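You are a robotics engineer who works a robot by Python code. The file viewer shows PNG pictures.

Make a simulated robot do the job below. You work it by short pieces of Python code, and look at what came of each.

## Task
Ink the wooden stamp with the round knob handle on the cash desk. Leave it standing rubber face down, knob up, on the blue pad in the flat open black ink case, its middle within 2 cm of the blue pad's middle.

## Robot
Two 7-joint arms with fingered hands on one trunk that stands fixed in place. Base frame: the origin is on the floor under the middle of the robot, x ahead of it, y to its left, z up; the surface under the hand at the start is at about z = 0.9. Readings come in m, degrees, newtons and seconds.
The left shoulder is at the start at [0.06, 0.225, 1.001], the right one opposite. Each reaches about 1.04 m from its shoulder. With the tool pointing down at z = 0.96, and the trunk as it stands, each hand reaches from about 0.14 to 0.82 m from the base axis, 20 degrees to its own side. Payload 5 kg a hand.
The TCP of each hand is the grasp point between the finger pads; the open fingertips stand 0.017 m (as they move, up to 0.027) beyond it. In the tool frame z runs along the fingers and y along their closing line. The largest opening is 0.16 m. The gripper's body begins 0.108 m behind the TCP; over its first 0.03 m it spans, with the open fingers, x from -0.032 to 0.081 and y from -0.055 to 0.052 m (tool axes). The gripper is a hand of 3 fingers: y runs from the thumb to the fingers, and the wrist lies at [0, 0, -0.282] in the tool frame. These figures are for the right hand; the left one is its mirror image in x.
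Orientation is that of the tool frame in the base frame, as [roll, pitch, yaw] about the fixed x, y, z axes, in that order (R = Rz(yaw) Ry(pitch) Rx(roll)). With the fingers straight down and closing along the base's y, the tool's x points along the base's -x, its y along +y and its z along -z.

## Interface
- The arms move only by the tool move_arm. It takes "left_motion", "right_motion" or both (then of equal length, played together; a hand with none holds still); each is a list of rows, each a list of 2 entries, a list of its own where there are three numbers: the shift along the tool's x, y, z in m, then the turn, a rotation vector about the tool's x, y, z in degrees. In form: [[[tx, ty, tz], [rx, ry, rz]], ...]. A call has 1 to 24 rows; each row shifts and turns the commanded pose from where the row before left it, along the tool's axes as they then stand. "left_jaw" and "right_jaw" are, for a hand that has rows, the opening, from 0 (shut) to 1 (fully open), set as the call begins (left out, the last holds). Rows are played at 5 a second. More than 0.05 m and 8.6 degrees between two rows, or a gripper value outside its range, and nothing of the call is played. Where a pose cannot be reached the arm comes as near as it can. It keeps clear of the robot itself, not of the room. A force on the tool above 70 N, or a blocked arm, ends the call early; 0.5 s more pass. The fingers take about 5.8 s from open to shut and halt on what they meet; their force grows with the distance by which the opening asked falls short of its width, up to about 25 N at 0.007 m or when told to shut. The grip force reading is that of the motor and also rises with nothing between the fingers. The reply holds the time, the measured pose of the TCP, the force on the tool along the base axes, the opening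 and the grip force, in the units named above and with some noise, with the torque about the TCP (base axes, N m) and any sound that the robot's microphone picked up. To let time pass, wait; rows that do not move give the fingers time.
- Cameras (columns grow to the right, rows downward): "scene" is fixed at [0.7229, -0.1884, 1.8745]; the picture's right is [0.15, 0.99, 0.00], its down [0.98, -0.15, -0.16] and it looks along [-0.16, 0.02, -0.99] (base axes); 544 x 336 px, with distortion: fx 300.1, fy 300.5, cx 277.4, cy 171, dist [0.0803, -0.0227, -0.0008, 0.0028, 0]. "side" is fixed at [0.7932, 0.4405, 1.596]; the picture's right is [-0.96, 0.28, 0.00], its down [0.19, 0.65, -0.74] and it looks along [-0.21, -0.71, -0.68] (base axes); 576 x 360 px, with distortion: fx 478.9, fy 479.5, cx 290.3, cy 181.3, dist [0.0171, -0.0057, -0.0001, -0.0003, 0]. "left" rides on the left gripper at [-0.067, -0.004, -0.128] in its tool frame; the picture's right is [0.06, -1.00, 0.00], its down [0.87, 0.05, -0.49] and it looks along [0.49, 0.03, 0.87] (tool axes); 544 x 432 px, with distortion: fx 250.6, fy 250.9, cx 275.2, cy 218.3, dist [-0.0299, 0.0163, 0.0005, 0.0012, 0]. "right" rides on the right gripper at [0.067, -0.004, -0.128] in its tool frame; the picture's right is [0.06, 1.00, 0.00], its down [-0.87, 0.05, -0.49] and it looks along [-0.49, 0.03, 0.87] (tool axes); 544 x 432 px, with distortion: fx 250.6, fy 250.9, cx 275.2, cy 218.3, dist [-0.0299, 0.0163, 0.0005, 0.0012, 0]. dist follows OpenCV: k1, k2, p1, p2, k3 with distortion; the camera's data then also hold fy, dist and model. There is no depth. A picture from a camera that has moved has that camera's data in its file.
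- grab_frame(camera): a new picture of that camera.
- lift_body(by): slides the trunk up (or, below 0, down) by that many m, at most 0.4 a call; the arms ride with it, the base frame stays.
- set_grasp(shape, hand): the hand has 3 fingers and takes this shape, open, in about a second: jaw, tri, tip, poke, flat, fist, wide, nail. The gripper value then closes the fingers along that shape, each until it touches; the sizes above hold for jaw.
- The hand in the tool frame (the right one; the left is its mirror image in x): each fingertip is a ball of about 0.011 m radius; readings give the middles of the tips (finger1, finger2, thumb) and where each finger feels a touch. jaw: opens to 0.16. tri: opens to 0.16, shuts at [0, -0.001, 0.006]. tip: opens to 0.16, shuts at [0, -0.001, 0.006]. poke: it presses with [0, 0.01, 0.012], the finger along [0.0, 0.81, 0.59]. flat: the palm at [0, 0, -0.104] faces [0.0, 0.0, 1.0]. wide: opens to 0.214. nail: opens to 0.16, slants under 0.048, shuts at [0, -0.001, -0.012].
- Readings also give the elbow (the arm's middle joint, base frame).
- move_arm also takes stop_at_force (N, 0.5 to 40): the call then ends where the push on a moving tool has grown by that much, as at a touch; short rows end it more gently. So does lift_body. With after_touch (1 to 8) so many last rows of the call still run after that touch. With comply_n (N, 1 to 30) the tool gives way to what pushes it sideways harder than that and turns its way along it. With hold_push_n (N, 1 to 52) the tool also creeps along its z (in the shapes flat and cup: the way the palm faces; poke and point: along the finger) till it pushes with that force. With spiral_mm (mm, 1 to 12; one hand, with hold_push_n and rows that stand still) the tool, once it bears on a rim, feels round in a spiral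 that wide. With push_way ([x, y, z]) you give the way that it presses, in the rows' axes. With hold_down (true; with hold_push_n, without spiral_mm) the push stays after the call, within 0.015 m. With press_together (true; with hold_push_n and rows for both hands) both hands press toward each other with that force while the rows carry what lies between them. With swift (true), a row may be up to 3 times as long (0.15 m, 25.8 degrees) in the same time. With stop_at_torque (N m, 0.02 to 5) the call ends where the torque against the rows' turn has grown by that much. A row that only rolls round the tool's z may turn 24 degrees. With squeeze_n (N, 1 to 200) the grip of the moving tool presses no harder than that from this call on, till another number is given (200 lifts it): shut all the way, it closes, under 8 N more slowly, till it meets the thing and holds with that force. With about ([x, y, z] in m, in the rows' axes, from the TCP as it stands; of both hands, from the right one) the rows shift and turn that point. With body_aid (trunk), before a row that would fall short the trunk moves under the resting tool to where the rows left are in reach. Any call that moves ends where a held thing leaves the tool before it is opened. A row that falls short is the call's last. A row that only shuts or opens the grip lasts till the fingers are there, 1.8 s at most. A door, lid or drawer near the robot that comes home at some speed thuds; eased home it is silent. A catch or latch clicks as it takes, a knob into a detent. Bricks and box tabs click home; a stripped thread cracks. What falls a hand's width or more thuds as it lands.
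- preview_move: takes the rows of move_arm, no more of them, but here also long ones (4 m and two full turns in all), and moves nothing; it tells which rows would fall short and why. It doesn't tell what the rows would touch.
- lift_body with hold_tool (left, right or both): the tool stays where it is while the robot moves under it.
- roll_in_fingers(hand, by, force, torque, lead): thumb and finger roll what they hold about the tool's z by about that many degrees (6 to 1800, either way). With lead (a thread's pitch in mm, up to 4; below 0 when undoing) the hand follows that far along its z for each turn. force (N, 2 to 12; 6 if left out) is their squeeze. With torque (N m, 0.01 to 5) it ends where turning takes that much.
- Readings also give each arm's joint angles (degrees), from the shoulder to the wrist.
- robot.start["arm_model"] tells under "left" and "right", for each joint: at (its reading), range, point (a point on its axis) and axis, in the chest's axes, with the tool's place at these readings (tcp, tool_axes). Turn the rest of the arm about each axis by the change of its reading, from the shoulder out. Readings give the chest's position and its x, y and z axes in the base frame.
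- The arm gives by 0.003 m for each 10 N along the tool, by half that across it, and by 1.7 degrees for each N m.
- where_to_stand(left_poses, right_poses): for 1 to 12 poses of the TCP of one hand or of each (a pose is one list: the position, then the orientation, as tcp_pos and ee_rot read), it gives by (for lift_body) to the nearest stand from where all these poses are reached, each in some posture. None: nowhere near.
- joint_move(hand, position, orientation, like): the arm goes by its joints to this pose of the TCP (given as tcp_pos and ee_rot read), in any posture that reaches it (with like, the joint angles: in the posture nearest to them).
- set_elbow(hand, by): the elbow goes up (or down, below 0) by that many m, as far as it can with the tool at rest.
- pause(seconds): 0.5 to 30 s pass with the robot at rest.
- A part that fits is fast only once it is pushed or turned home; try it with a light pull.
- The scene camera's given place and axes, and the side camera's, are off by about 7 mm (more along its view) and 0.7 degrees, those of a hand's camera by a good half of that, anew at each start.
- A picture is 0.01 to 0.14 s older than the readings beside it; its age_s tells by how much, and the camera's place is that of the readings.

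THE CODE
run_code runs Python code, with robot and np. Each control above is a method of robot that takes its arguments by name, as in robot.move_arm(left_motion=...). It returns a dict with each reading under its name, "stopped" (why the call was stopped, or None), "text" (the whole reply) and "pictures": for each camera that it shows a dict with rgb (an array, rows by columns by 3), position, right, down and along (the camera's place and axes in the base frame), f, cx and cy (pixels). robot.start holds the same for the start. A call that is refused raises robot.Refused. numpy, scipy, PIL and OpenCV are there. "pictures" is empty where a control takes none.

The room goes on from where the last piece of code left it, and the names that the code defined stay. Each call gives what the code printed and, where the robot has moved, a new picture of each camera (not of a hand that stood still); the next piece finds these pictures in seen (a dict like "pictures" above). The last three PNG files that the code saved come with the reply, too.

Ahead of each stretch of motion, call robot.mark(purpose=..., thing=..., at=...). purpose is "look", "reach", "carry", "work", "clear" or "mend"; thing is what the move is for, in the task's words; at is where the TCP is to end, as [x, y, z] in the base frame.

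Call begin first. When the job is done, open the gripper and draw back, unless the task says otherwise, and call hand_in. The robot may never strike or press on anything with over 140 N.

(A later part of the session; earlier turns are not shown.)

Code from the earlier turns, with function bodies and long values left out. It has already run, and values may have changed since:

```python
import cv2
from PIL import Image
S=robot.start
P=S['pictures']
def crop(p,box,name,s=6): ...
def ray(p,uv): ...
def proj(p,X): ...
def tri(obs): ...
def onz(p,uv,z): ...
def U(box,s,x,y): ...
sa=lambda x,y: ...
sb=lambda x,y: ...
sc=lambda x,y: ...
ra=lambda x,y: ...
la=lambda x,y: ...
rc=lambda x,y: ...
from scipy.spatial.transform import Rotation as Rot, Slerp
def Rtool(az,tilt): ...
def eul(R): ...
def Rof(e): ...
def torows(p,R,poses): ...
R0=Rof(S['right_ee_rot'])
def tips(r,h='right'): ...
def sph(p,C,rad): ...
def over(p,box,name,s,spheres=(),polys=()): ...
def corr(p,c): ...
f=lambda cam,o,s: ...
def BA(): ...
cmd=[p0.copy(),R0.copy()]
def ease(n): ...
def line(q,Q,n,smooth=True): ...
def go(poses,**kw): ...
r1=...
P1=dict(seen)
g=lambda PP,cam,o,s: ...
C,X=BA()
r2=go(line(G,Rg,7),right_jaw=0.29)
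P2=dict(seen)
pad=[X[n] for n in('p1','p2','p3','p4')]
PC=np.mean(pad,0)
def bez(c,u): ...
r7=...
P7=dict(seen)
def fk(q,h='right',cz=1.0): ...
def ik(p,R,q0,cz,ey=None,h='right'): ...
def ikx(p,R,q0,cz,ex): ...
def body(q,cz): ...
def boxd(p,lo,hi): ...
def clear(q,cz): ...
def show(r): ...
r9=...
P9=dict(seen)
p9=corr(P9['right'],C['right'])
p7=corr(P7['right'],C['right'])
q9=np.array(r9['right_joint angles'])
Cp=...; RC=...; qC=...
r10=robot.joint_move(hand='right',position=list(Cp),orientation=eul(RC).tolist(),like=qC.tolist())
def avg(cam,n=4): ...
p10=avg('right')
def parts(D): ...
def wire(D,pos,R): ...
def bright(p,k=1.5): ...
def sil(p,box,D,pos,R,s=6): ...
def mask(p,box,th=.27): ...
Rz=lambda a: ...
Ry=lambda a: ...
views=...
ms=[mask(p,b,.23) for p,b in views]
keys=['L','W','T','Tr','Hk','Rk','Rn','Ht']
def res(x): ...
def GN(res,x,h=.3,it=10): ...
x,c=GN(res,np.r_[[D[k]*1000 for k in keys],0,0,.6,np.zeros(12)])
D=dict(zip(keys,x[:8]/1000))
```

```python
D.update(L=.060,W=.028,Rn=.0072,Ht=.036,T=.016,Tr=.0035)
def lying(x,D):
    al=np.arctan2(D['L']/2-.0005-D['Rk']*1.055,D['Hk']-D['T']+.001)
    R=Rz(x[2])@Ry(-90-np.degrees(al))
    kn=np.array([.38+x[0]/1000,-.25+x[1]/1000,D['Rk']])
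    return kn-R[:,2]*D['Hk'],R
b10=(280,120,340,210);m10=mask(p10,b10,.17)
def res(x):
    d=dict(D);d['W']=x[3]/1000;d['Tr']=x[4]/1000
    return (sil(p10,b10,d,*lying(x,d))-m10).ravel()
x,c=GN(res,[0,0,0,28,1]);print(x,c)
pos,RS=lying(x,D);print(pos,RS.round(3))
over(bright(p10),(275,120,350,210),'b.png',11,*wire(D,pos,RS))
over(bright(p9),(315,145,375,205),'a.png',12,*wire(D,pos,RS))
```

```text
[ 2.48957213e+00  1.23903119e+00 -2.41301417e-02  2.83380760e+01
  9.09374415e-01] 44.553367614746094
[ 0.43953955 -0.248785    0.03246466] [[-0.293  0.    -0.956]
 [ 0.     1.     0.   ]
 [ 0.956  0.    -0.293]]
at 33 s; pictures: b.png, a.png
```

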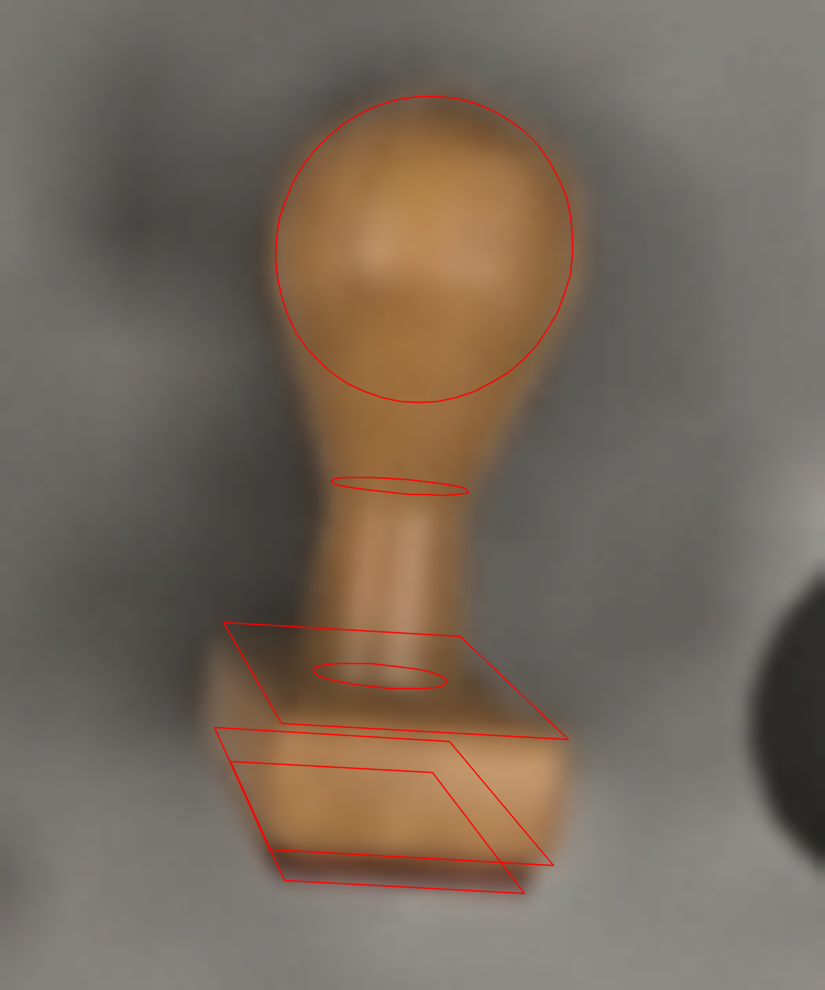

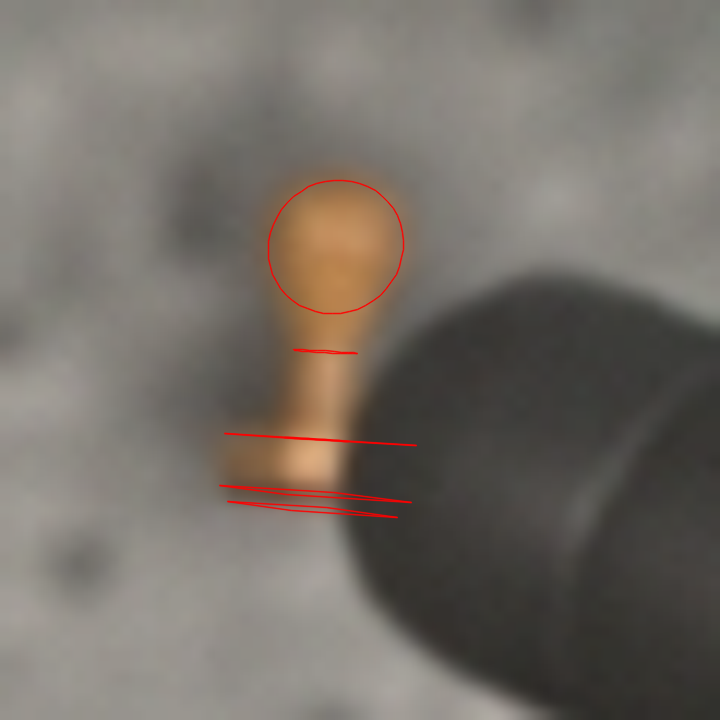

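```python
gs=np.array([0.0165,-0.0017,0.0085])
GF=pos+RS@gs;RF=Rtool(0,17)
preF=GF-0.04*RF[:,2]
poses=line(preF,RF,9)
pv=robot.preview_move(right_motion=torows(*cmd,poses+[(GF,RF)]));print(GF,pv['text'])
if 'every row' in pv['text']:
    robot.mark(purpose='mend',thing='wooden stamp fallen to the floor',at=GF.tolist())
    r11=go(poses,right_jaw=0.30)
    print(clear(r11['right_joint angles'],r11['chest position'][2]))
    p11=avg('right',3)
    over(bright(p11),(200,90,380,270),'b.png',6,*wire(D,pos,RS))
```

```text
[ 0.42658388 -0.25047954  0.04575637] every row is in reach
right fingertips at the last pose, as now bent (base frame): [[0.414, -0.204, 0.036], [0.443, -0.204, 0.044], [0.428, -0.298, 0.041]]
t: 34.7
right_tcp_pos: [0.4141, -0.2516, 0.0828]
right_ee_rot: [179.7, 16.9, 179.9]
right_ft_force: [0.8, -1.0, 0.7]
right_ft_torque: [0.03, -0.01, 0.01]
right_opening: 0.0478
right_grasp_force: 0.2
right_shape: jaw
right_fingertips: [[0.0147, 0.0343, 0.0072], [-0.0149, 0.0348, 0.0071], [0.0001, -0.0359, 0.005]]
right_joint angles: [50.9, 95.8, 14.7, 104.7, 30.2, -56.1, -146.7]
right_elbow: [0.3198, -0.483, 0.6248]
right joints allow a turn about the tool's z of: [360.0, -150.0]
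trunk travel left (down, up): [-0.189, 0.401]
chest position: [-0.0005, -0.0004, 0.8003]
chest axes: [[1.0, 0.0, -0.0001], [0.0, 1.0, 0.0001], [0.0001, -0.0001, 1.0]]
cmd [ 0.4149 -0.2505  0.084 ] [180.  17. 180.]
[0.061 0.043 0.13 ]
at 35 s; pictures: scene, right, side, b.png
```

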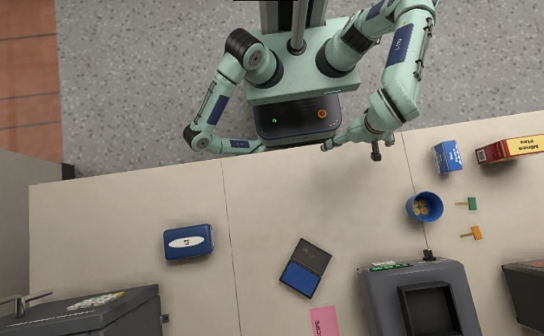

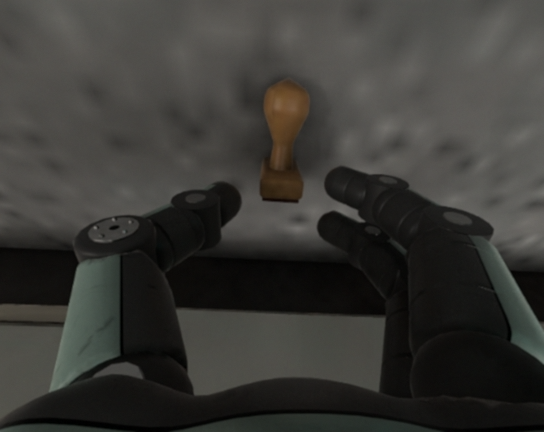

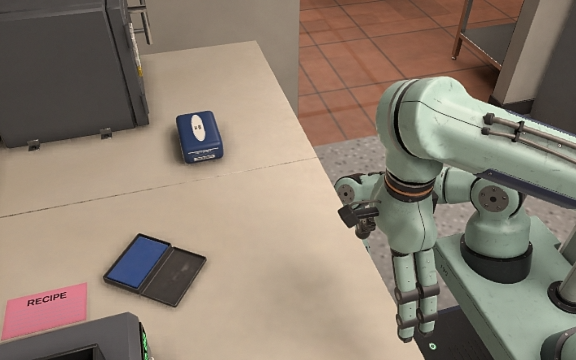

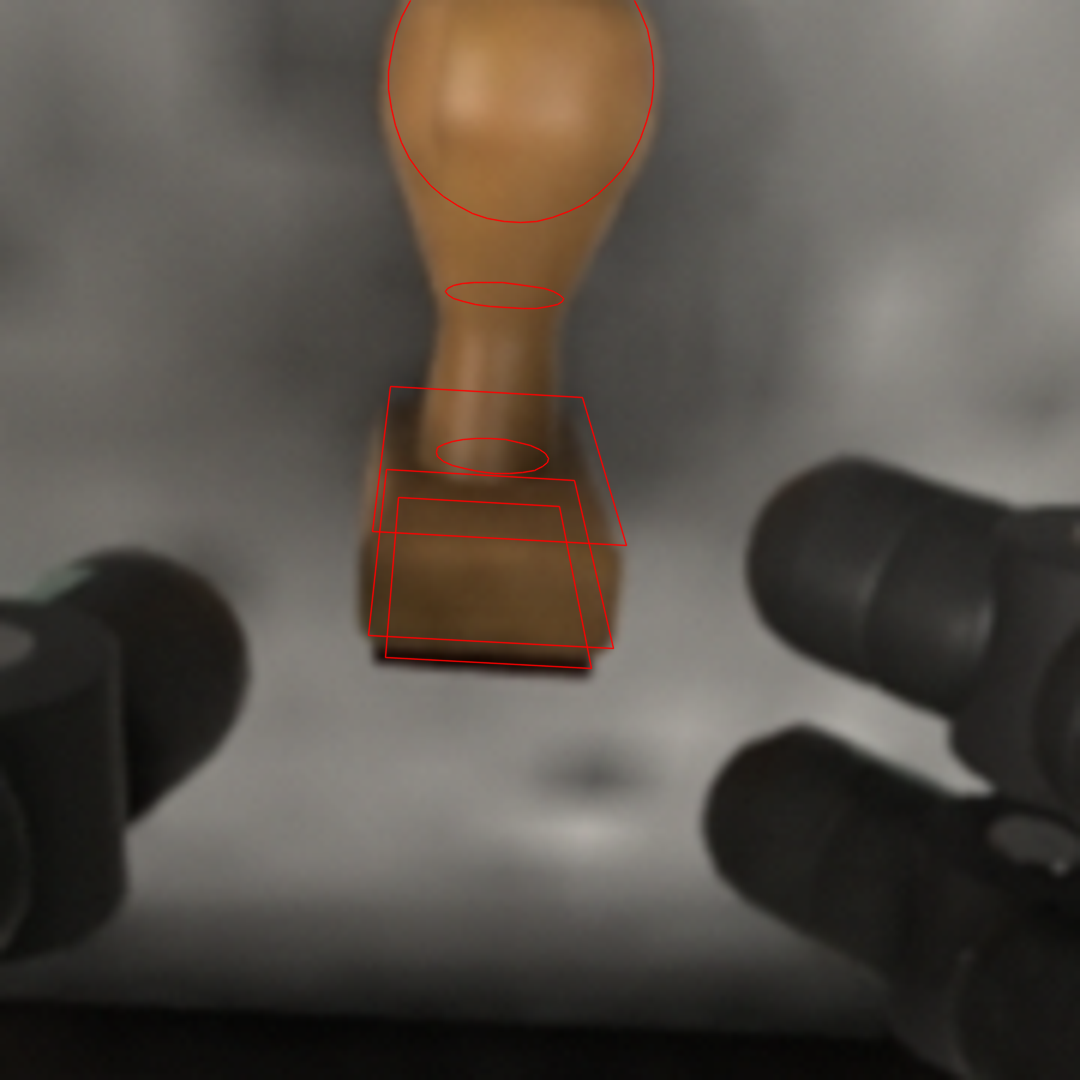

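```python
Mt=R0.T@np.stack([P['right'][k] for k in('right','down','along')],1)
Ms=[Rof(r['right_ee_rot']).T@np.stack([p['right'][k] for k in('right','down','along')],1) for r,p in((S,P),(r1,P1),(r2,P2),(r7,P7),(r9,P9))]
Mt=Rot.from_matrix(Ms).mean().as_matrix();print(Mt.T.round(4))
def intool(p):
    q=dict(p);q['position']=np.array([.067,-.004,-.128]);q['right'],q['down'],q['along']=Mt.T
    return corr(q,C['right'])
def toolpose(p):
    q=intool(p);M=np.stack([p[k] for k in('right','down','along')],1);N=np.stack([q[k] for k in('right','down','along')],1)
    R=M@N.T;return p['position']-R@q['position'],R
b11=(250,70,320,210);m11=mask(p11,b11,.17)
def res(x):
    d=dict(D);d['W']=x[3]/1000;d['Tr']=x[4]/1000;a,R=lying(x,d)
    return np.r_[(sil(p11,b11,d,a+[0,0,x[5]/1000],R)-m11).ravel(),x[5]*2]
x,c=GN(res,[2.5,1,0,28,1,0]);print(x,c)
pos,RS=lying(x,D);pos=pos+[0,0,x[5]/1000]
tp,TR=toolpose(p11);print(tp,eul(TR))
print('stamp in tool',TR.T@(pos-tp),'\n',(TR.T@RS).round(3))
print('grip target in tool',TR.T@(pos+RS@gs-tp))
sp_,po_=wire(D,TR.T@(pos-tp),TR.T@RS)
over(bright(intool(p11)),(190,70,390,270),'b.png',6,sp_+[(t,r) for t,r in zip(r11['right_fingertips'],(.01,.01,.0115))],po_)
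```

```text
[[ 0.0622  0.9981  0.    ]
 [-0.8692  0.0542 -0.4915]
 [-0.4906  0.0306  0.8709]]
[ 3.0046289   0.98530061 -0.95856372 28.28050405  3.73669842  1.82327866] 157.16824362229576
[ 0.41566265 -0.25046875  0.08305338] [179.82785138  16.86430539 179.85803961]
stamp in tool [-0.00918772  0.00039812  0.0537437 ] 
 [[ 0.003 -0.014  1.   ]
 [ 0.007  1.     0.014]
 [-1.     0.007  0.003]]
grip target in tool [-0.0006236  -0.00106732  0.037254  ]
at 35 s; pictures: b.png
```

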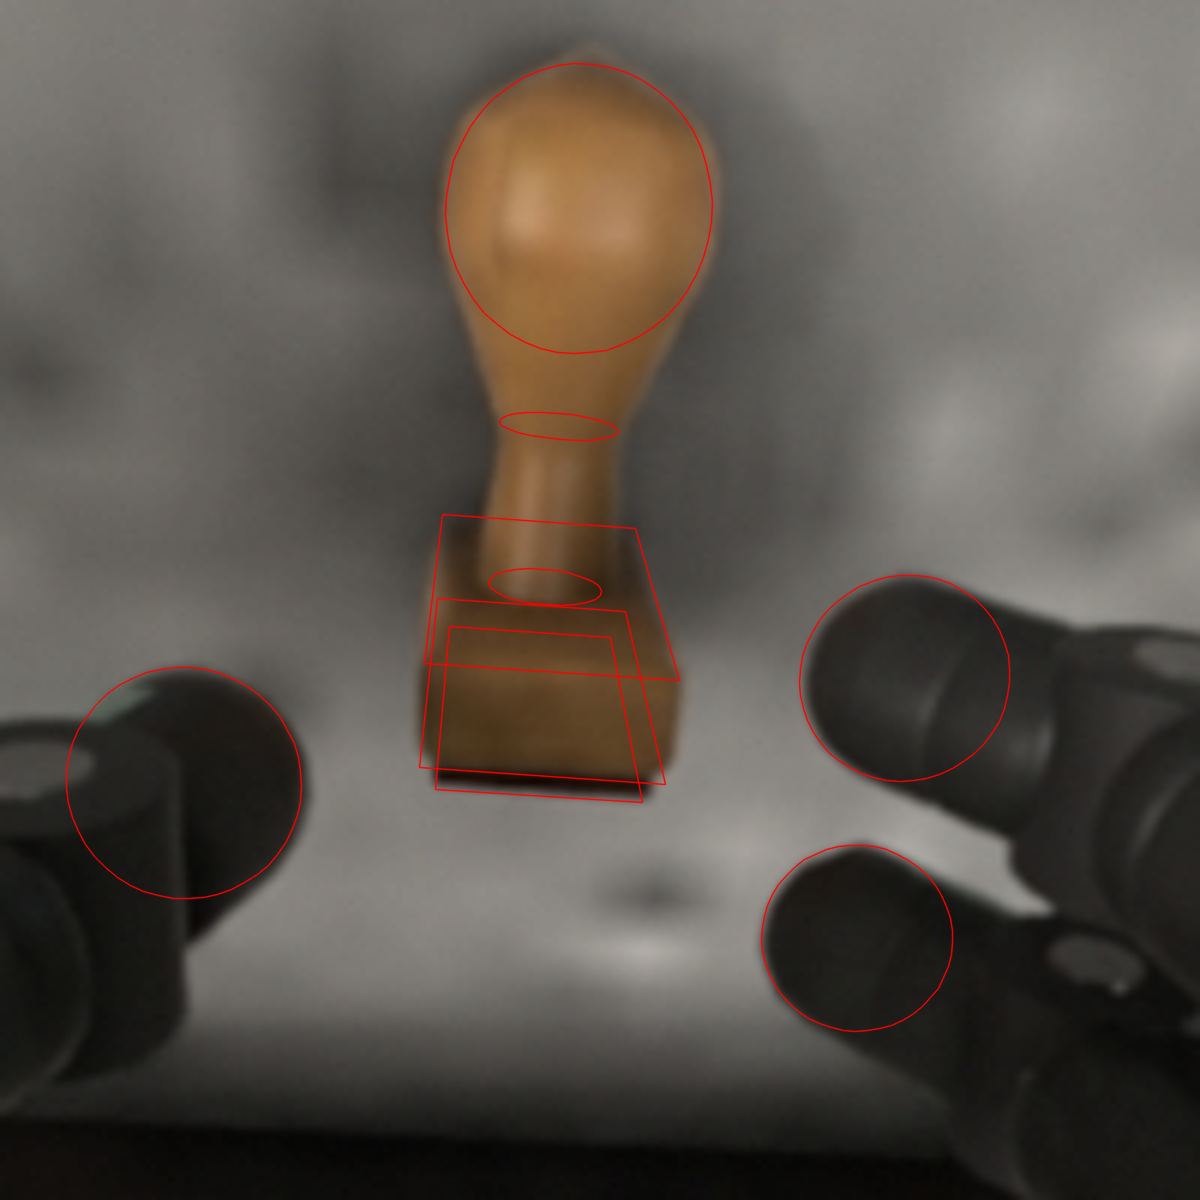

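```python
GF=cmd[0]+cmd[1]@np.array([-0.0006,-0.0012,0.0385])
robot.mark(purpose='mend',thing='wooden stamp fallen to the floor',at=GF.tolist())
r12=go(line(GF,RF,5),right_jaw=0.26)
if not r12['stopped']:
    r13=go([(GF,RF)]*10,right_jaw=0.0,squeeze_n=5)
p13=avg('right',2)
st_t=np.array([-0.0088,0.0016,0.0160]);RS_t=TR.T@RS
over(bright(intool(p13)),(190,50,390,270),'b.png',5,*wire(D,st_t,RS_t))
```

```text
t: 36.1
right_tcp_pos: [0.4266, -0.2516, 0.0457]
right_ee_rot: [179.6, 16.9, 179.9]
right_ft_force: [0.3, 0.5, 0.3]
right_ft_torque: [0.0, 0.0, 0.02]
right_opening: 0.0412
right_grasp_force: 0.1
right_shape: jaw
right_fingertips: [[0.0159, 0.0308, 0.0057], [-0.0146, 0.0314, 0.0065], [-0.0004, -0.0328, 0.0054]]
right_joint angles: [47.6, 99.4, 11.7, 96.2, 27.6, -50.0, -144.9]
right_elbow: [0.3297, -0.4547, 0.6091]
right joints allow a turn about the tool's z of: [360.0, -140.0]
trunk travel left (down, up): [-0.189, 0.401]
chest position: [0.0003, -0.0005, 0.8014]
chest axes: [[1.0, 0.0, -0.0001], [0.0, 1.0, 0.0002], [0.0001, -0.0002, 1.0]]
cmd [ 0.4267 -0.2517  0.0474] [180.  17. 180.]
t: 39.3
right_tcp_pos: [0.4266, -0.252, 0.0458]
right_ee_rot: [179.7, 16.9, 179.9]
right_ft_force: [0.6, -0.4, -0.3]
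right_mean force: [0.05, -0.04, 0.13]
right_ft_torque: [0.01, 0.0, 0.0]
right_opening: 0.0229
right_grasp_force: 3.4
right_shape: jaw
right_fingertips: [[0.0145, 0.0219, 0.0057], [-0.0148, 0.0199, 0.0056], [-0.0005, -0.0252, 0.0043]]
right_touch: [[0.0094, 0.0168, 0.0063], [-0.0076, 0.0126, 0.007], [0.0005, -0.0143, 0.0049]]
right_joint angles: [47.6, 99.3, 11.7, 96.3, 27.6, -50.1, -144.9]
right_elbow: [0.3297, -0.4547, 0.6091]
right joints allow a turn about the tool's z of: [360.0, -140.0]
trunk travel left (down, up): [-0.189, 0.401]
chest position: [0.0004, -0.0005, 0.8013]
chest axes: [[1.0, 0.0, -0.0001], [0.0, 1.0, 0.0001], [0.0001, -0.0001, 1.0]]
cmd [ 0.4267 -0.2517  0.0474] [180.  17. 180.]
at 39 s; pictures: scene, right, side, b.png
```

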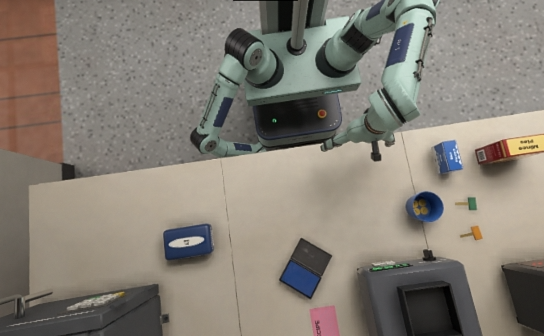

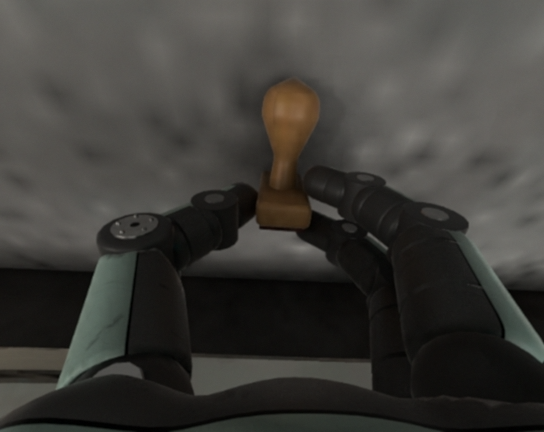

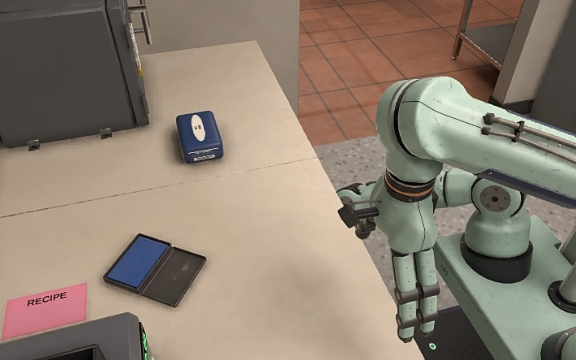

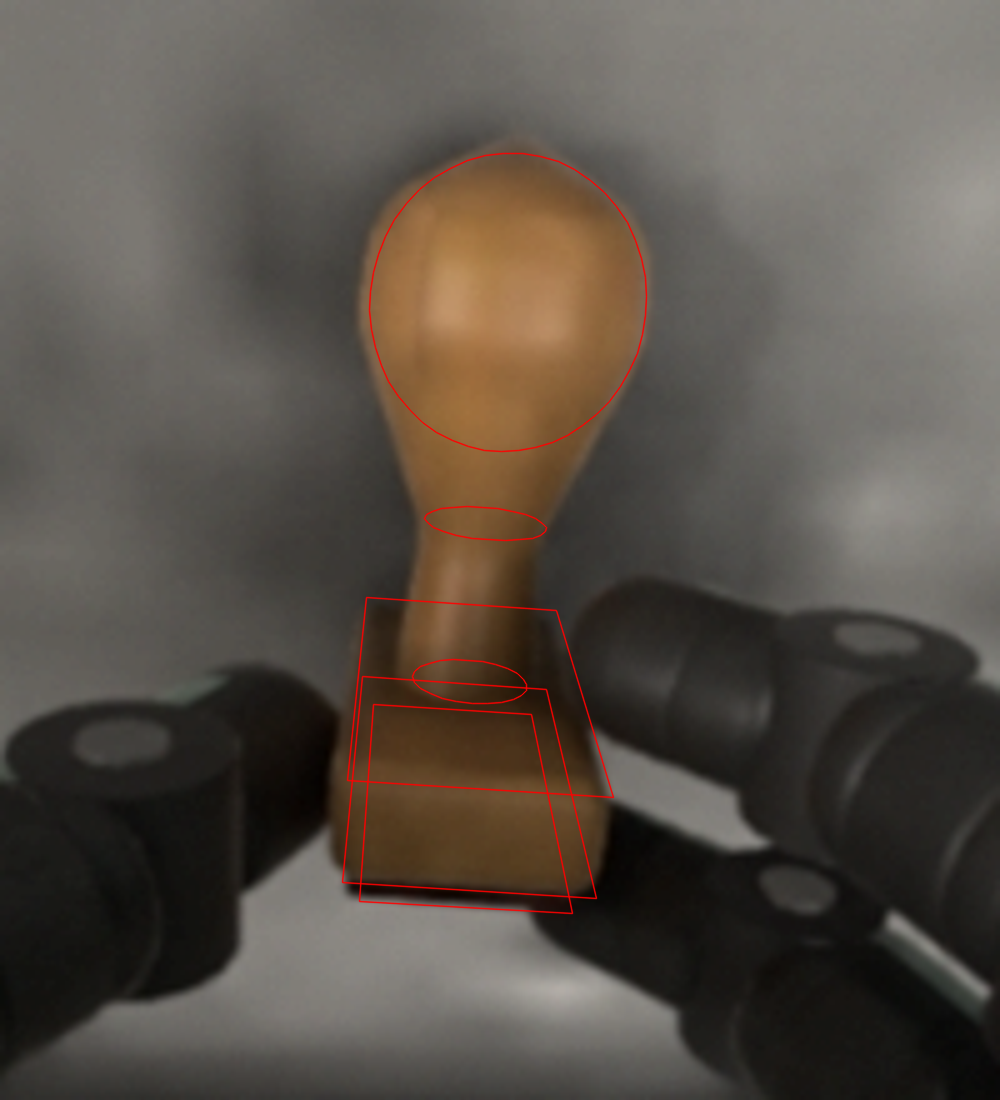

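```python
robot.mark(purpose='mend',thing='wooden stamp fallen to the floor',at=(GF+[0,0,.015]).tolist())
r14=go(line(GF+[-.002,0,.015],RF,3))
fr=[p13,avg('right',1)]
for i in range(2):
    r=robot.pause(seconds=1.5);print(r['t'],r['right_opening'],r['right_grasp_force'],r['right_fingertips'],r.get('right_touch'),r['right_mean force'])
    fr.append(avg('right',1))
def strip(fr,name='b.png'):
    im=np.hstack([cv2.resize(bright(p)['rgb'][50:260,230:340],None,fx=4,fy=4,interpolation=cv2.INTER_CUBIC) for p in fr])
    im[::80]=(255,255,255);Image.fromarray(im).save(name)
strip(fr)
```

```text
t: 40.3
right_tcp_pos: [0.4248, -0.2518, 0.0613]
right_ee_rot: [179.6, 16.9, 179.9]
right_ft_force: [-0.2, -0.6, -0.8]
right_ft_torque: [-0.02, -0.03, 0.0]
right_opening: 0.0229
right_grasp_force: 3.0
right_shape: jaw
right_fingertips: [[0.0145, 0.0219, 0.0057], [-0.0148, 0.0199, 0.0056], [-0.0005, -0.0252, 0.0043]]
right_touch: [[0.0092, 0.0165, 0.0055], [-0.0081, 0.0131, 0.0074], [0.0, -0.0134, 0.0051]]
right_joint angles: [47.3, 97.4, 11.8, 99.4, 28.2, -51.6, -143.8]
right_elbow: [0.3329, -0.4599, 0.6207]
right joints allow a turn about the tool's z of: [360.0, -140.0]
trunk travel left (down, up): [-0.189, 0.401]
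chest position: [0.0004, -0.0005, 0.8013]
chest axes: [[1.0, 0.0, -0.0001], [0.0, 1.0, 0.0001], [0.0001, -0.0001, 1.0]]
cmd [ 0.4247 -0.2517  0.0624] [180.  17. 180.]
41.8 0.0229 3.9 [[0.0145, 0.0219, 0.0057], [-0.0148, 0.0199, 0.0056], [-0.0005, -0.0252, 0.0043]] [[0.0087, 0.0158, 0.0053], [-0.0082, 0.0132, 0.0062], [-0.0006, -0.013, 0.0048]] [0.09, 0.02, -0.49]
43.3 0.0229 3.4 [[0.0145, 0.0219, 0.0057], [-0.0148, 0.0199, 0.0056], [-0.0005, -0.0252, 0.0043]] [[0.0092, 0.0153, 0.0055], [-0.0083, 0.0126, 0.0074], [-0.0002, -0.0135, 0.0048]] [0.16, -0.14, -0.36]
at 43 s; pictures: scene, right, side, b.png
```

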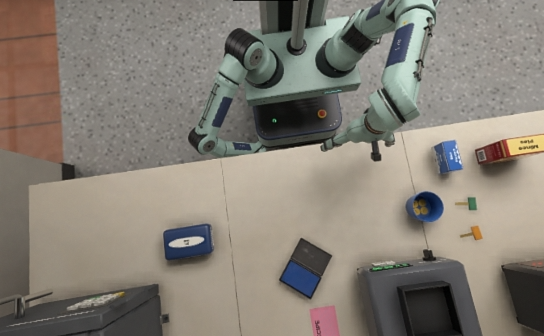

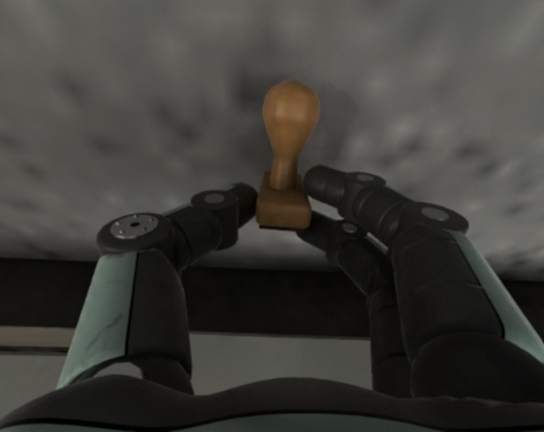

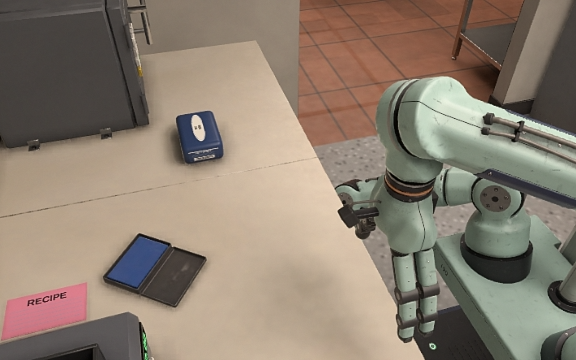

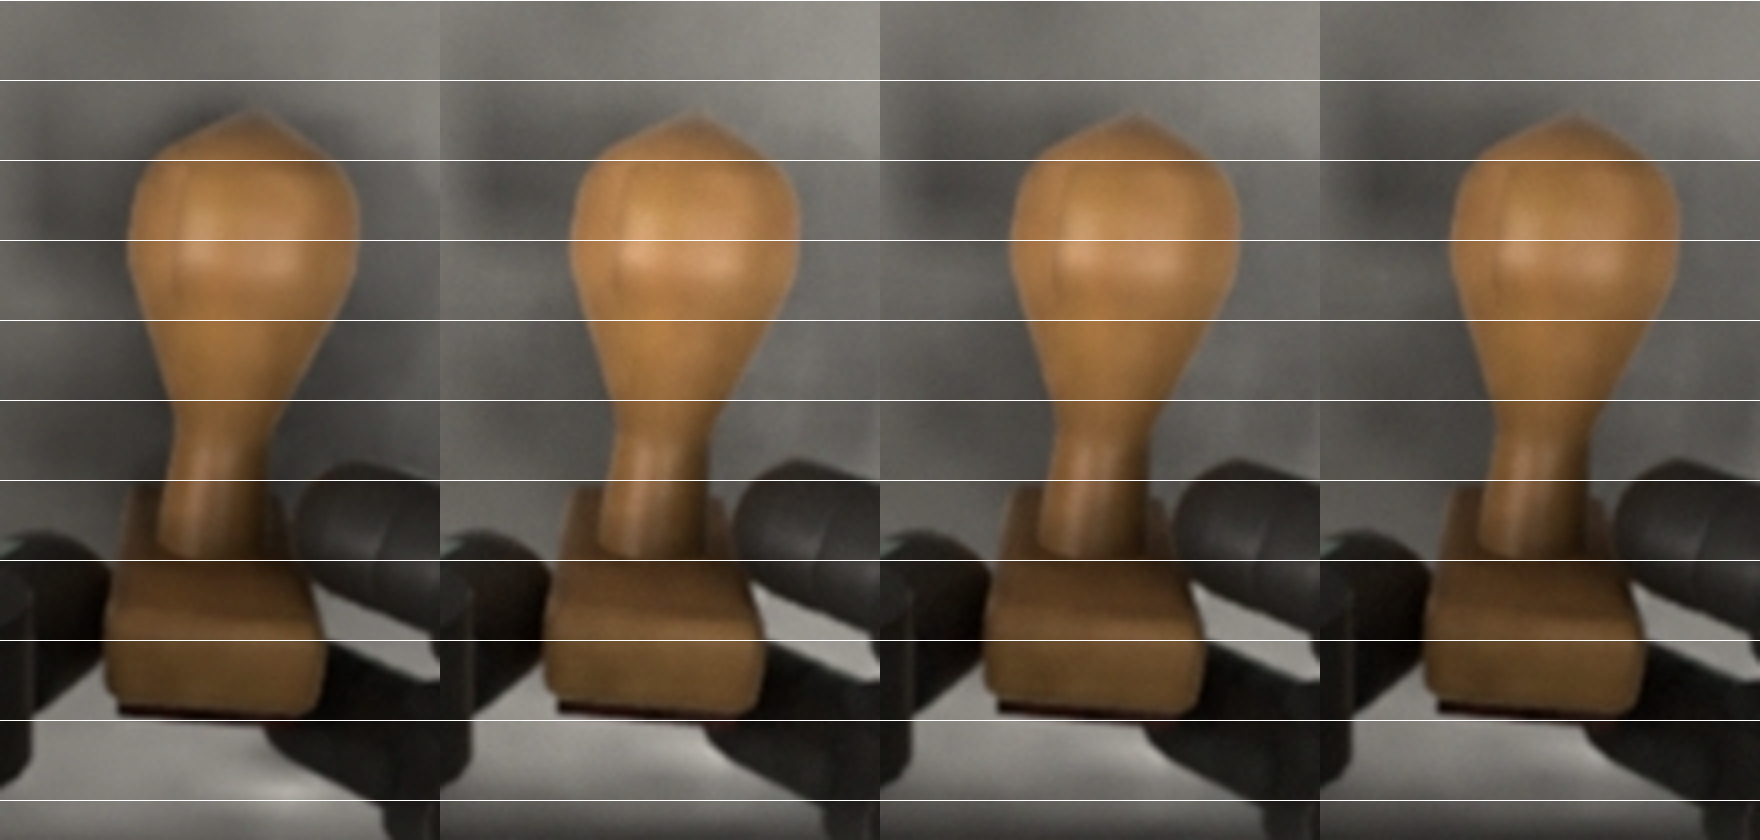

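```python
def Rpl(az,b): return Rtool(az,90-b)@Rz(180)
PT=np.array([.885,-.165,.97])
for az in (52,42):
  for q0 in ([0,50,10,50,-50,40,-100],[0,50,10,50,50,-40,0],[20,50,10,50,-120,40,50]):
    q,e=ikx(PT,Rpl(az,29),q0,1.0,1);c=fk(q)[2];print(az,q.round(0),round(e,3),c[3].round(2),c[5].round(2))
for yaw in(0,-40,-90,-128):
    q,e=ikx(np.array([.28,-.44,.56]),Rtool(yaw,0),q9,.8,1);print(yaw,q.round(0),round(e,3))
```

```text
52 [16. 51. 17. 59. 18. 50. -8.] 0.001 [ 0.39 -0.38  1.18] [ 0.73 -0.36  1.11]
52 [ 13.  51.  12.  59.  23.  52. -11.] 0.002 [ 0.39 -0.37  1.19] [ 0.73 -0.36  1.11]
52 [ 35.  70.  79.  59. -63.  56.  31.] 0.001 [ 0.39 -0.45  1.06] [ 0.73 -0.36  1.11]
42 [13. 46. 14. 71. 31. 33. -5.] 0.001 [ 0.37 -0.37  1.22] [ 0.7  -0.33  1.11]
42 [13. 45. 13. 71. 32. 33. -6.] 0.001 [ 0.37 -0.37  1.22] [ 0.7  -0.33  1.11]
42 [ 38.  66.  74.  71. -69.  41.  56.] 0.001 [ 0.37 -0.47  1.08] [ 0.7  -0.33  1.11]
0 [  29.    5.  -12.  144.  -46.   26. -101.] 0.0
-40 [ 25.   5. -16. 144. -45.  25. -62.] 0.001
-90 [ 20.   6. -21. 144. -44.  25. -13.] 0.003
-128 [ 14.   6. -27. 144. -42.  24.  23.] 0.005
at 43 s; pictures: none, as the robot has not moved
```

```python
_body=body
def body(q,cz):
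    a,R,_,_=fk(q,cz=cz)
    return _body(q,cz)+[(a+R@[.05,0,.016],.017),(a+R@[0,0,.035],.018)]
Cu=np.array([.36,-.30,.18]);RCu=Rtool(-5,4)
Au=np.array([.28,-.44,.58]);RAu=Rtool(-50,0)
qCu,e=ikx(Cu,RCu,r10['right_joint angles'],.8,1)
qAu,e=ikx(Au,RAu,[27,6,-12,142,-46,30,-55],.8,1)
def chk(q0,q1): return np.min([clear(np.array(q0)+(q1-np.array(q0))*u,.8) for u in np.linspace(0,1,11)],0)
print(qCu.round(0),qAu.round(0),chk(qCu,qAu))
def held(r): return (not r['stopped']) and r['right_opening']>.019
robot.mark(purpose='mend',thing='wooden stamp fallen to the floor',at=(Au+[0,0,.2]).tolist())
r15=go(line(Cu,RCu,9))
c=chk(r15['right_joint angles'],qAu);print(c)
if held(r15) and c[0]>.03:
    r16=robot.joint_move(hand='right',position=Au.tolist(),orientation=eul(RAu).tolist(),like=qAu.tolist());show(r16)
    cmd[:]=[Au.copy(),RAu]
    if held(r16):
        r17=robot.lift_body(by=0.2);show(r17);cmd[0]=cmd[0]+[0,0,.2]
strip([fr[-1],avg('right',1)])
```

```text
[  46.   78.   12.  120.   48.  -48. -150.] [ 27.   2. -12. 143. -44.  30. -56.] [0.028 0.069 0.109]
t: 45.4
right_tcp_pos: [0.3578, -0.2996, 0.1796]
right_ee_rot: [179.9, 4.1, 174.9]
right_ft_force: [0.2, 1.6, -0.8]
right_ft_torque: [-0.01, -0.01, -0.02]
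right_opening: 0.0242
right_grasp_force: 2.9
right_shape: jaw
right_fingertips: [[0.0149, 0.0222, 0.0069], [-0.0148, 0.0199, 0.0056], [0.0003, -0.0237, 0.0041]]
right_touch: [[0.0089, 0.0156, 0.0063], [-0.0079, 0.0142, 0.006], [0.0003, -0.0143, 0.0039]]
right_joint angles: [43.5, 77.3, 9.0, 120.1, 45.5, -46.2, -146.7]
right_elbow: [0.3541, -0.4961, 0.7548]
right joints allow a turn about the tool's z of: [360.0, -180.0]
trunk travel left (down, up): [-0.189, 0.401]
chest position: [-0.001, -0.0004, 0.7998]
chest axes: [[1.0, 0.0, 0.0], [0.0, 1.0, 0.0002], [0.0, -0.0002, 1.0]]
cmd [ 0.36 -0.3   0.18] [180.   4. 175.]
[0.031 0.068 0.11 ]
t: 51.6
left_tcp_pos: [0.5285, 0.0664, 1.0138]
right_tcp_pos: [0.2785, -0.4398, 0.5799]
right_ee_rot: [-179.9, 0.2, 130.2]
right_ft_force: [0.5, 0.0, 0.5]
right_ft_torque: [0.0, -0.01, -0.01]
right_opening: 0.0222
right_grasp_force: 5.3
right_shape: jaw
right_fingertips: [[0.0149, 0.0222, 0.0069], [-0.0148, 0.0199, 0.0056], [-0.0006, -0.0243, 0.0053]]
right_touch: [[0.0093, 0.0156, 0.006], [-0.0078, 0.0141, 0.0073], [-0.0006, -0.0151, 0.005]]
right_joint angles: [24.2, 2.0, -15.5, 143.7, -44.0, 29.7, -55.5]
right_elbow: [0.1007, -0.3923, 1.1679]
trunk travel left (down, up): [-0.189, 0.401]
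chest position: [-0.001, -0.0004, 0.7997]
chest axes: [[1.0, 0.0, 0.0], [0.0, 1.0, 0.0001], [0.0, -0.0001, 1.0]]
t: 54.6
left_tcp_pos: [0.5277, 0.0669, 1.2142]
right_tcp_pos: [0.2798, -0.4395, 0.7792]
right_ee_rot: [-179.9, 0.2, 130.2]
right_ft_force: [-0.4, 1.0, -0.5]
right_ft_torque: [-0.02, -0.02, 0.0]
right_opening: 0.0222
right_grasp_force: 5.0
right_shape: jaw
right_fingertips: [[0.0149, 0.0222, 0.0069], [-0.0148, 0.0199, 0.0056], [-0.0006, -0.0243, 0.0053]]
right_touch: [[0.0085, 0.0167, 0.0062], [-0.0077, 0.015, 0.0072], [0.0002, -0.0141, 0.0047]]
right_joint angles: [29.2, 2.0, -10.4, 143.7, -44.4, 29.9, -55.1]
right_elbow: [0.1018, -0.3912, 1.3645]
trunk travel left (down, up): [-0.389, 0.201]
chest position: [-0.0007, -0.0008, 0.9995]
chest axes: [[1.0, 0.0, 0.0], [0.0, 1.0, 0.0], [0.0, 0.0, 1.0]]
at 55 s; pictures: scene, right, left, side, b.png
```

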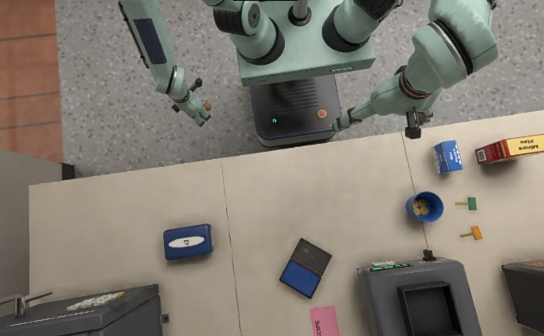

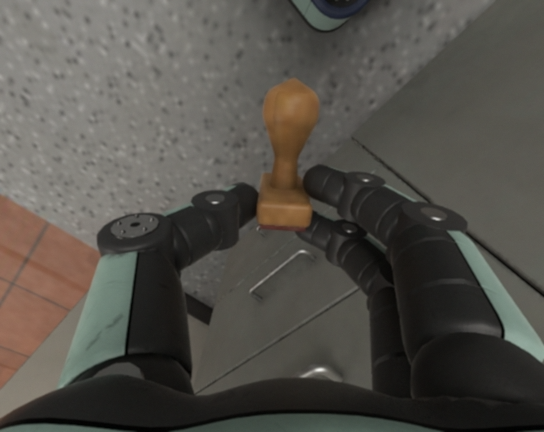

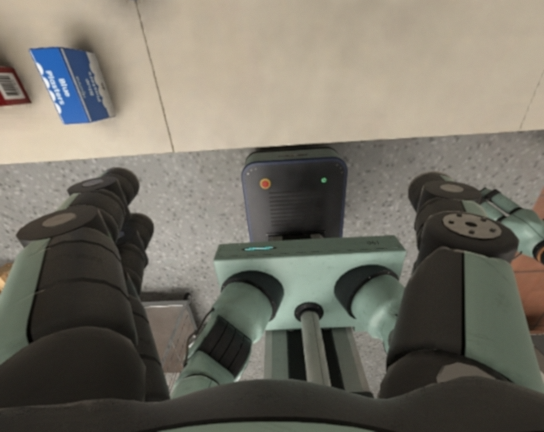

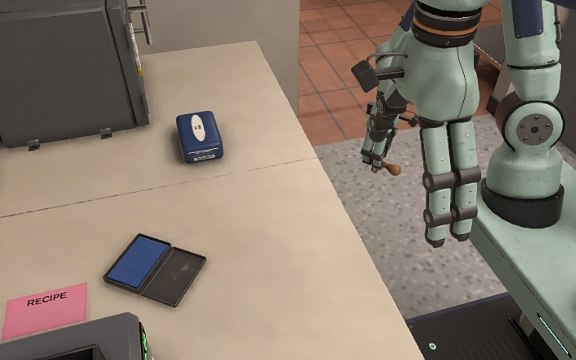

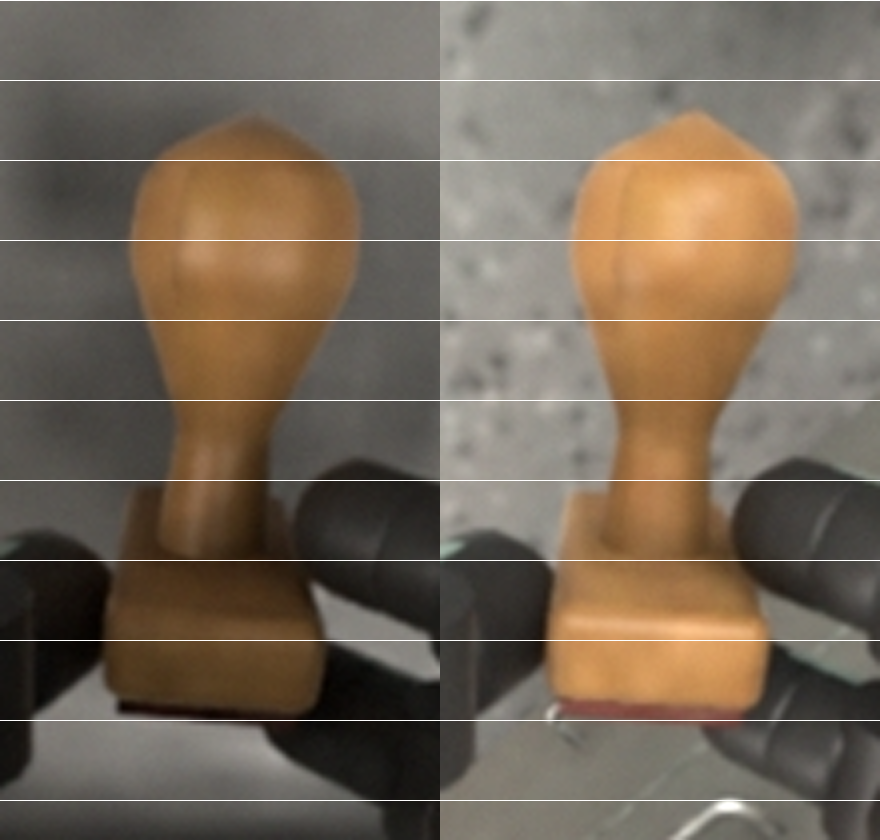

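```python
BETA=28
Rpd=Rpl(52,BETA);dpad=Rz(52)[:,0]
edge_t=np.array([-0.0088,0.0005,0.0435])
placeT=PC+0.029*dpad-Rpd@edge_t
hov=placeT+[0,0,.04];print(placeT)
a=cmd[0].copy();Ra=cmd[1].copy()
M=np.array([.50,-.35,1.06]);RM=Slerp([0,1],Rot.from_matrix([Ra,Rpd]))(.42).as_matrix()
def curve(ctrl,Ra,Rb,n):
    sl=Slerp([0,1],Rot.from_matrix([Ra,Rb]));t=np.arange(1,n+1)/n
    return [(bez(np.array(ctrl),u),sl(u).as_matrix()) for u in .25*t+.75*ease(n)]
s1=curve([a,a+[.02,0,.17],M+[-.13,-.05,-.01],M],Ra,RM,17)
s2=curve([M,M+[.13,.06,0],hov+[-.05,-.03,.05],hov],RM,Rpd,20)
q=np.array(r17['right_joint angles']);cl=[]
for p_,R_ in (s1+s2)[::3]:
    q,e=ikx(p_,R_,q,1.0,1);cl.append(clear(q,1.0)[0])
print(np.round(cl,3),q.round(0))
pv=robot.preview_move(right_motion=torows(*cmd,(s1+s2)[::2]));print(pv['text'])
if 'every row' in pv['text'] and min(cl)>.025:
    robot.mark(purpose='carry',thing='wooden stamp with the round knob handle',at=placeT.tolist())
    r18=go(s1)
    if held(r18): r19=go(s2)
```

```text
[ 0.892889   -0.1559885   0.93923839]
[0.118 0.097 0.091 0.108 0.103 0.11  0.111 0.11  0.104 0.091 0.073 0.056
 0.045] [  9.  51.   6.  57.  29.  54. -14.]
every row is in reach
right fingertips at the last pose, as now bent (base frame): [[0.918, -0.159, 0.989], [0.908, -0.17, 0.963], [0.877, -0.138, 0.977]]
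t: 58.5
right_tcp_pos: [0.5005, -0.3498, 1.0592]
right_ee_rot: [167.8, -25.3, 102.8]
right_ft_force: [-0.4, 0.1, -0.2]
right_ft_torque: [-0.02, 0.01, 0.01]
right_opening: 0.0231
right_grasp_force: 4.1
right_shape: jaw
right_fingertips: [[0.0149, 0.0215, 0.0065], [-0.015, 0.0201, 0.0069], [-0.0006, -0.0243, 0.0053]]
right_touch: [[0.0094, 0.0162, 0.006], [-0.0074, 0.0125, 0.0063], [-0.0004, -0.0139, 0.0049]]
right_joint angles: [17.6, 5.1, -0.3, 94.5, -18.1, 91.3, -58.1]
right_elbow: [0.1314, -0.3816, 1.3638]
right joints allow a turn about the tool's z of: [230.0, -110.0]
trunk travel left (down, up): [-0.389, 0.201]
chest position: [-0.0007, -0.0009, 0.9995]
chest axes: [[1.0, 0.0, 0.0], [0.0, 1.0, 0.0001], [0.0, -0.0001, 1.0]]
cmd [ 0.5  -0.35  1.06] [167.9 -25.1 102.8]
t: 63.0
right_tcp_pos: [0.8934, -0.1556, 0.9793]
right_ee_rot: [179.4, -62.0, 52.3]
right_ft_force: [-0.3, 0.2, -0.8]
right_ft_torque: [0.0, 0.01, -0.02]
right_opening: 0.0231
right_grasp_force: 5.1
right_shape: jaw
right_fingertips: [[0.0152, 0.0218, 0.0074], [-0.0153, 0.0201, 0.0057], [0.0006, -0.0245, 0.0042]]
right_touch: [[0.0089, 0.0155, 0.0065], [-0.0089, 0.0138, 0.0072], [0.0001, -0.0143, 0.0047]]
right_joint angles: [9.8, 51.1, 6.3, 57.6, 28.4, 53.4, -13.8]
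right_elbow: [0.3934, -0.3491, 1.1916]
right joints allow a turn about the tool's z of: [200.0, -190.0]
trunk travel left (down, up): [-0.389, 0.201]
chest position: [-0.0006, -0.0009, 0.9995]
chest axes: [[1.0, 0.0, -0.0001], [0.0, 1.0, 0.0001], [0.0001, -0.0001, 1.0]]
cmd [ 0.8929 -0.156   0.9792] [180. -62.  52.]
at 63 s; pictures: scene, right, side
```

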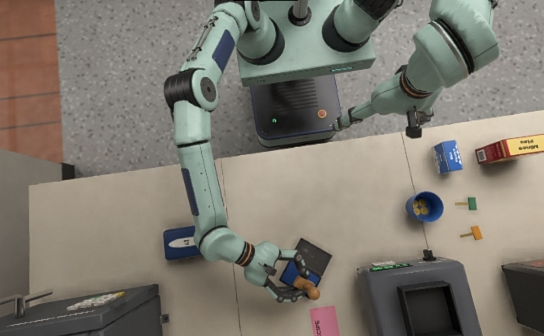

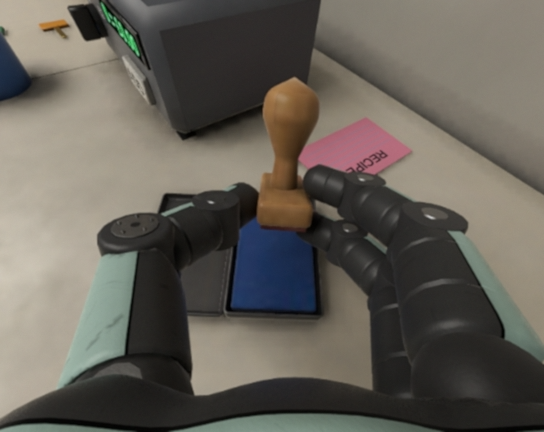

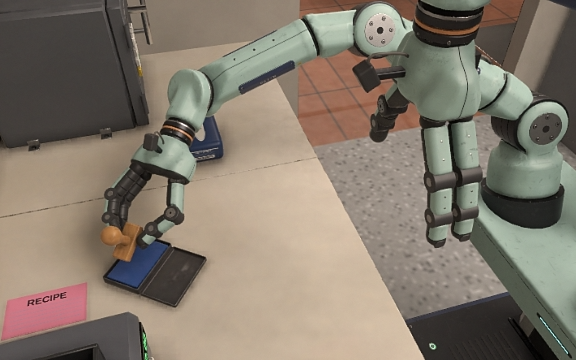

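```python
P19=dict(seen)
for k in P19: P19[k]['name']=k
p19=corr(P19['right'],C['right']);tp,TR=toolpose(p19);print(tp,eul(TR))
st_t=np.array([-0.0088,0.0005,0.0145])
sp_,po_=wire(D,tp+TR@st_t,TR@RS_t)
over(p19,(190,60,380,330),'a.png',4,sp_,po_+[pad])
over(corr(P19['side'],C['side']),(90,200,215,315),'b.png',8,sp_,po_+[pad])
over(corr(P19['scene'],C['scene']),(260,230,345,310),'c.png',10,sp_,po_+[pad])
```

```text
[ 0.89340809 -0.15539227  0.97764553] [179.70521888 -62.13180904  52.21834959]
at 63 s; pictures: a.png, b.png, c.png
```

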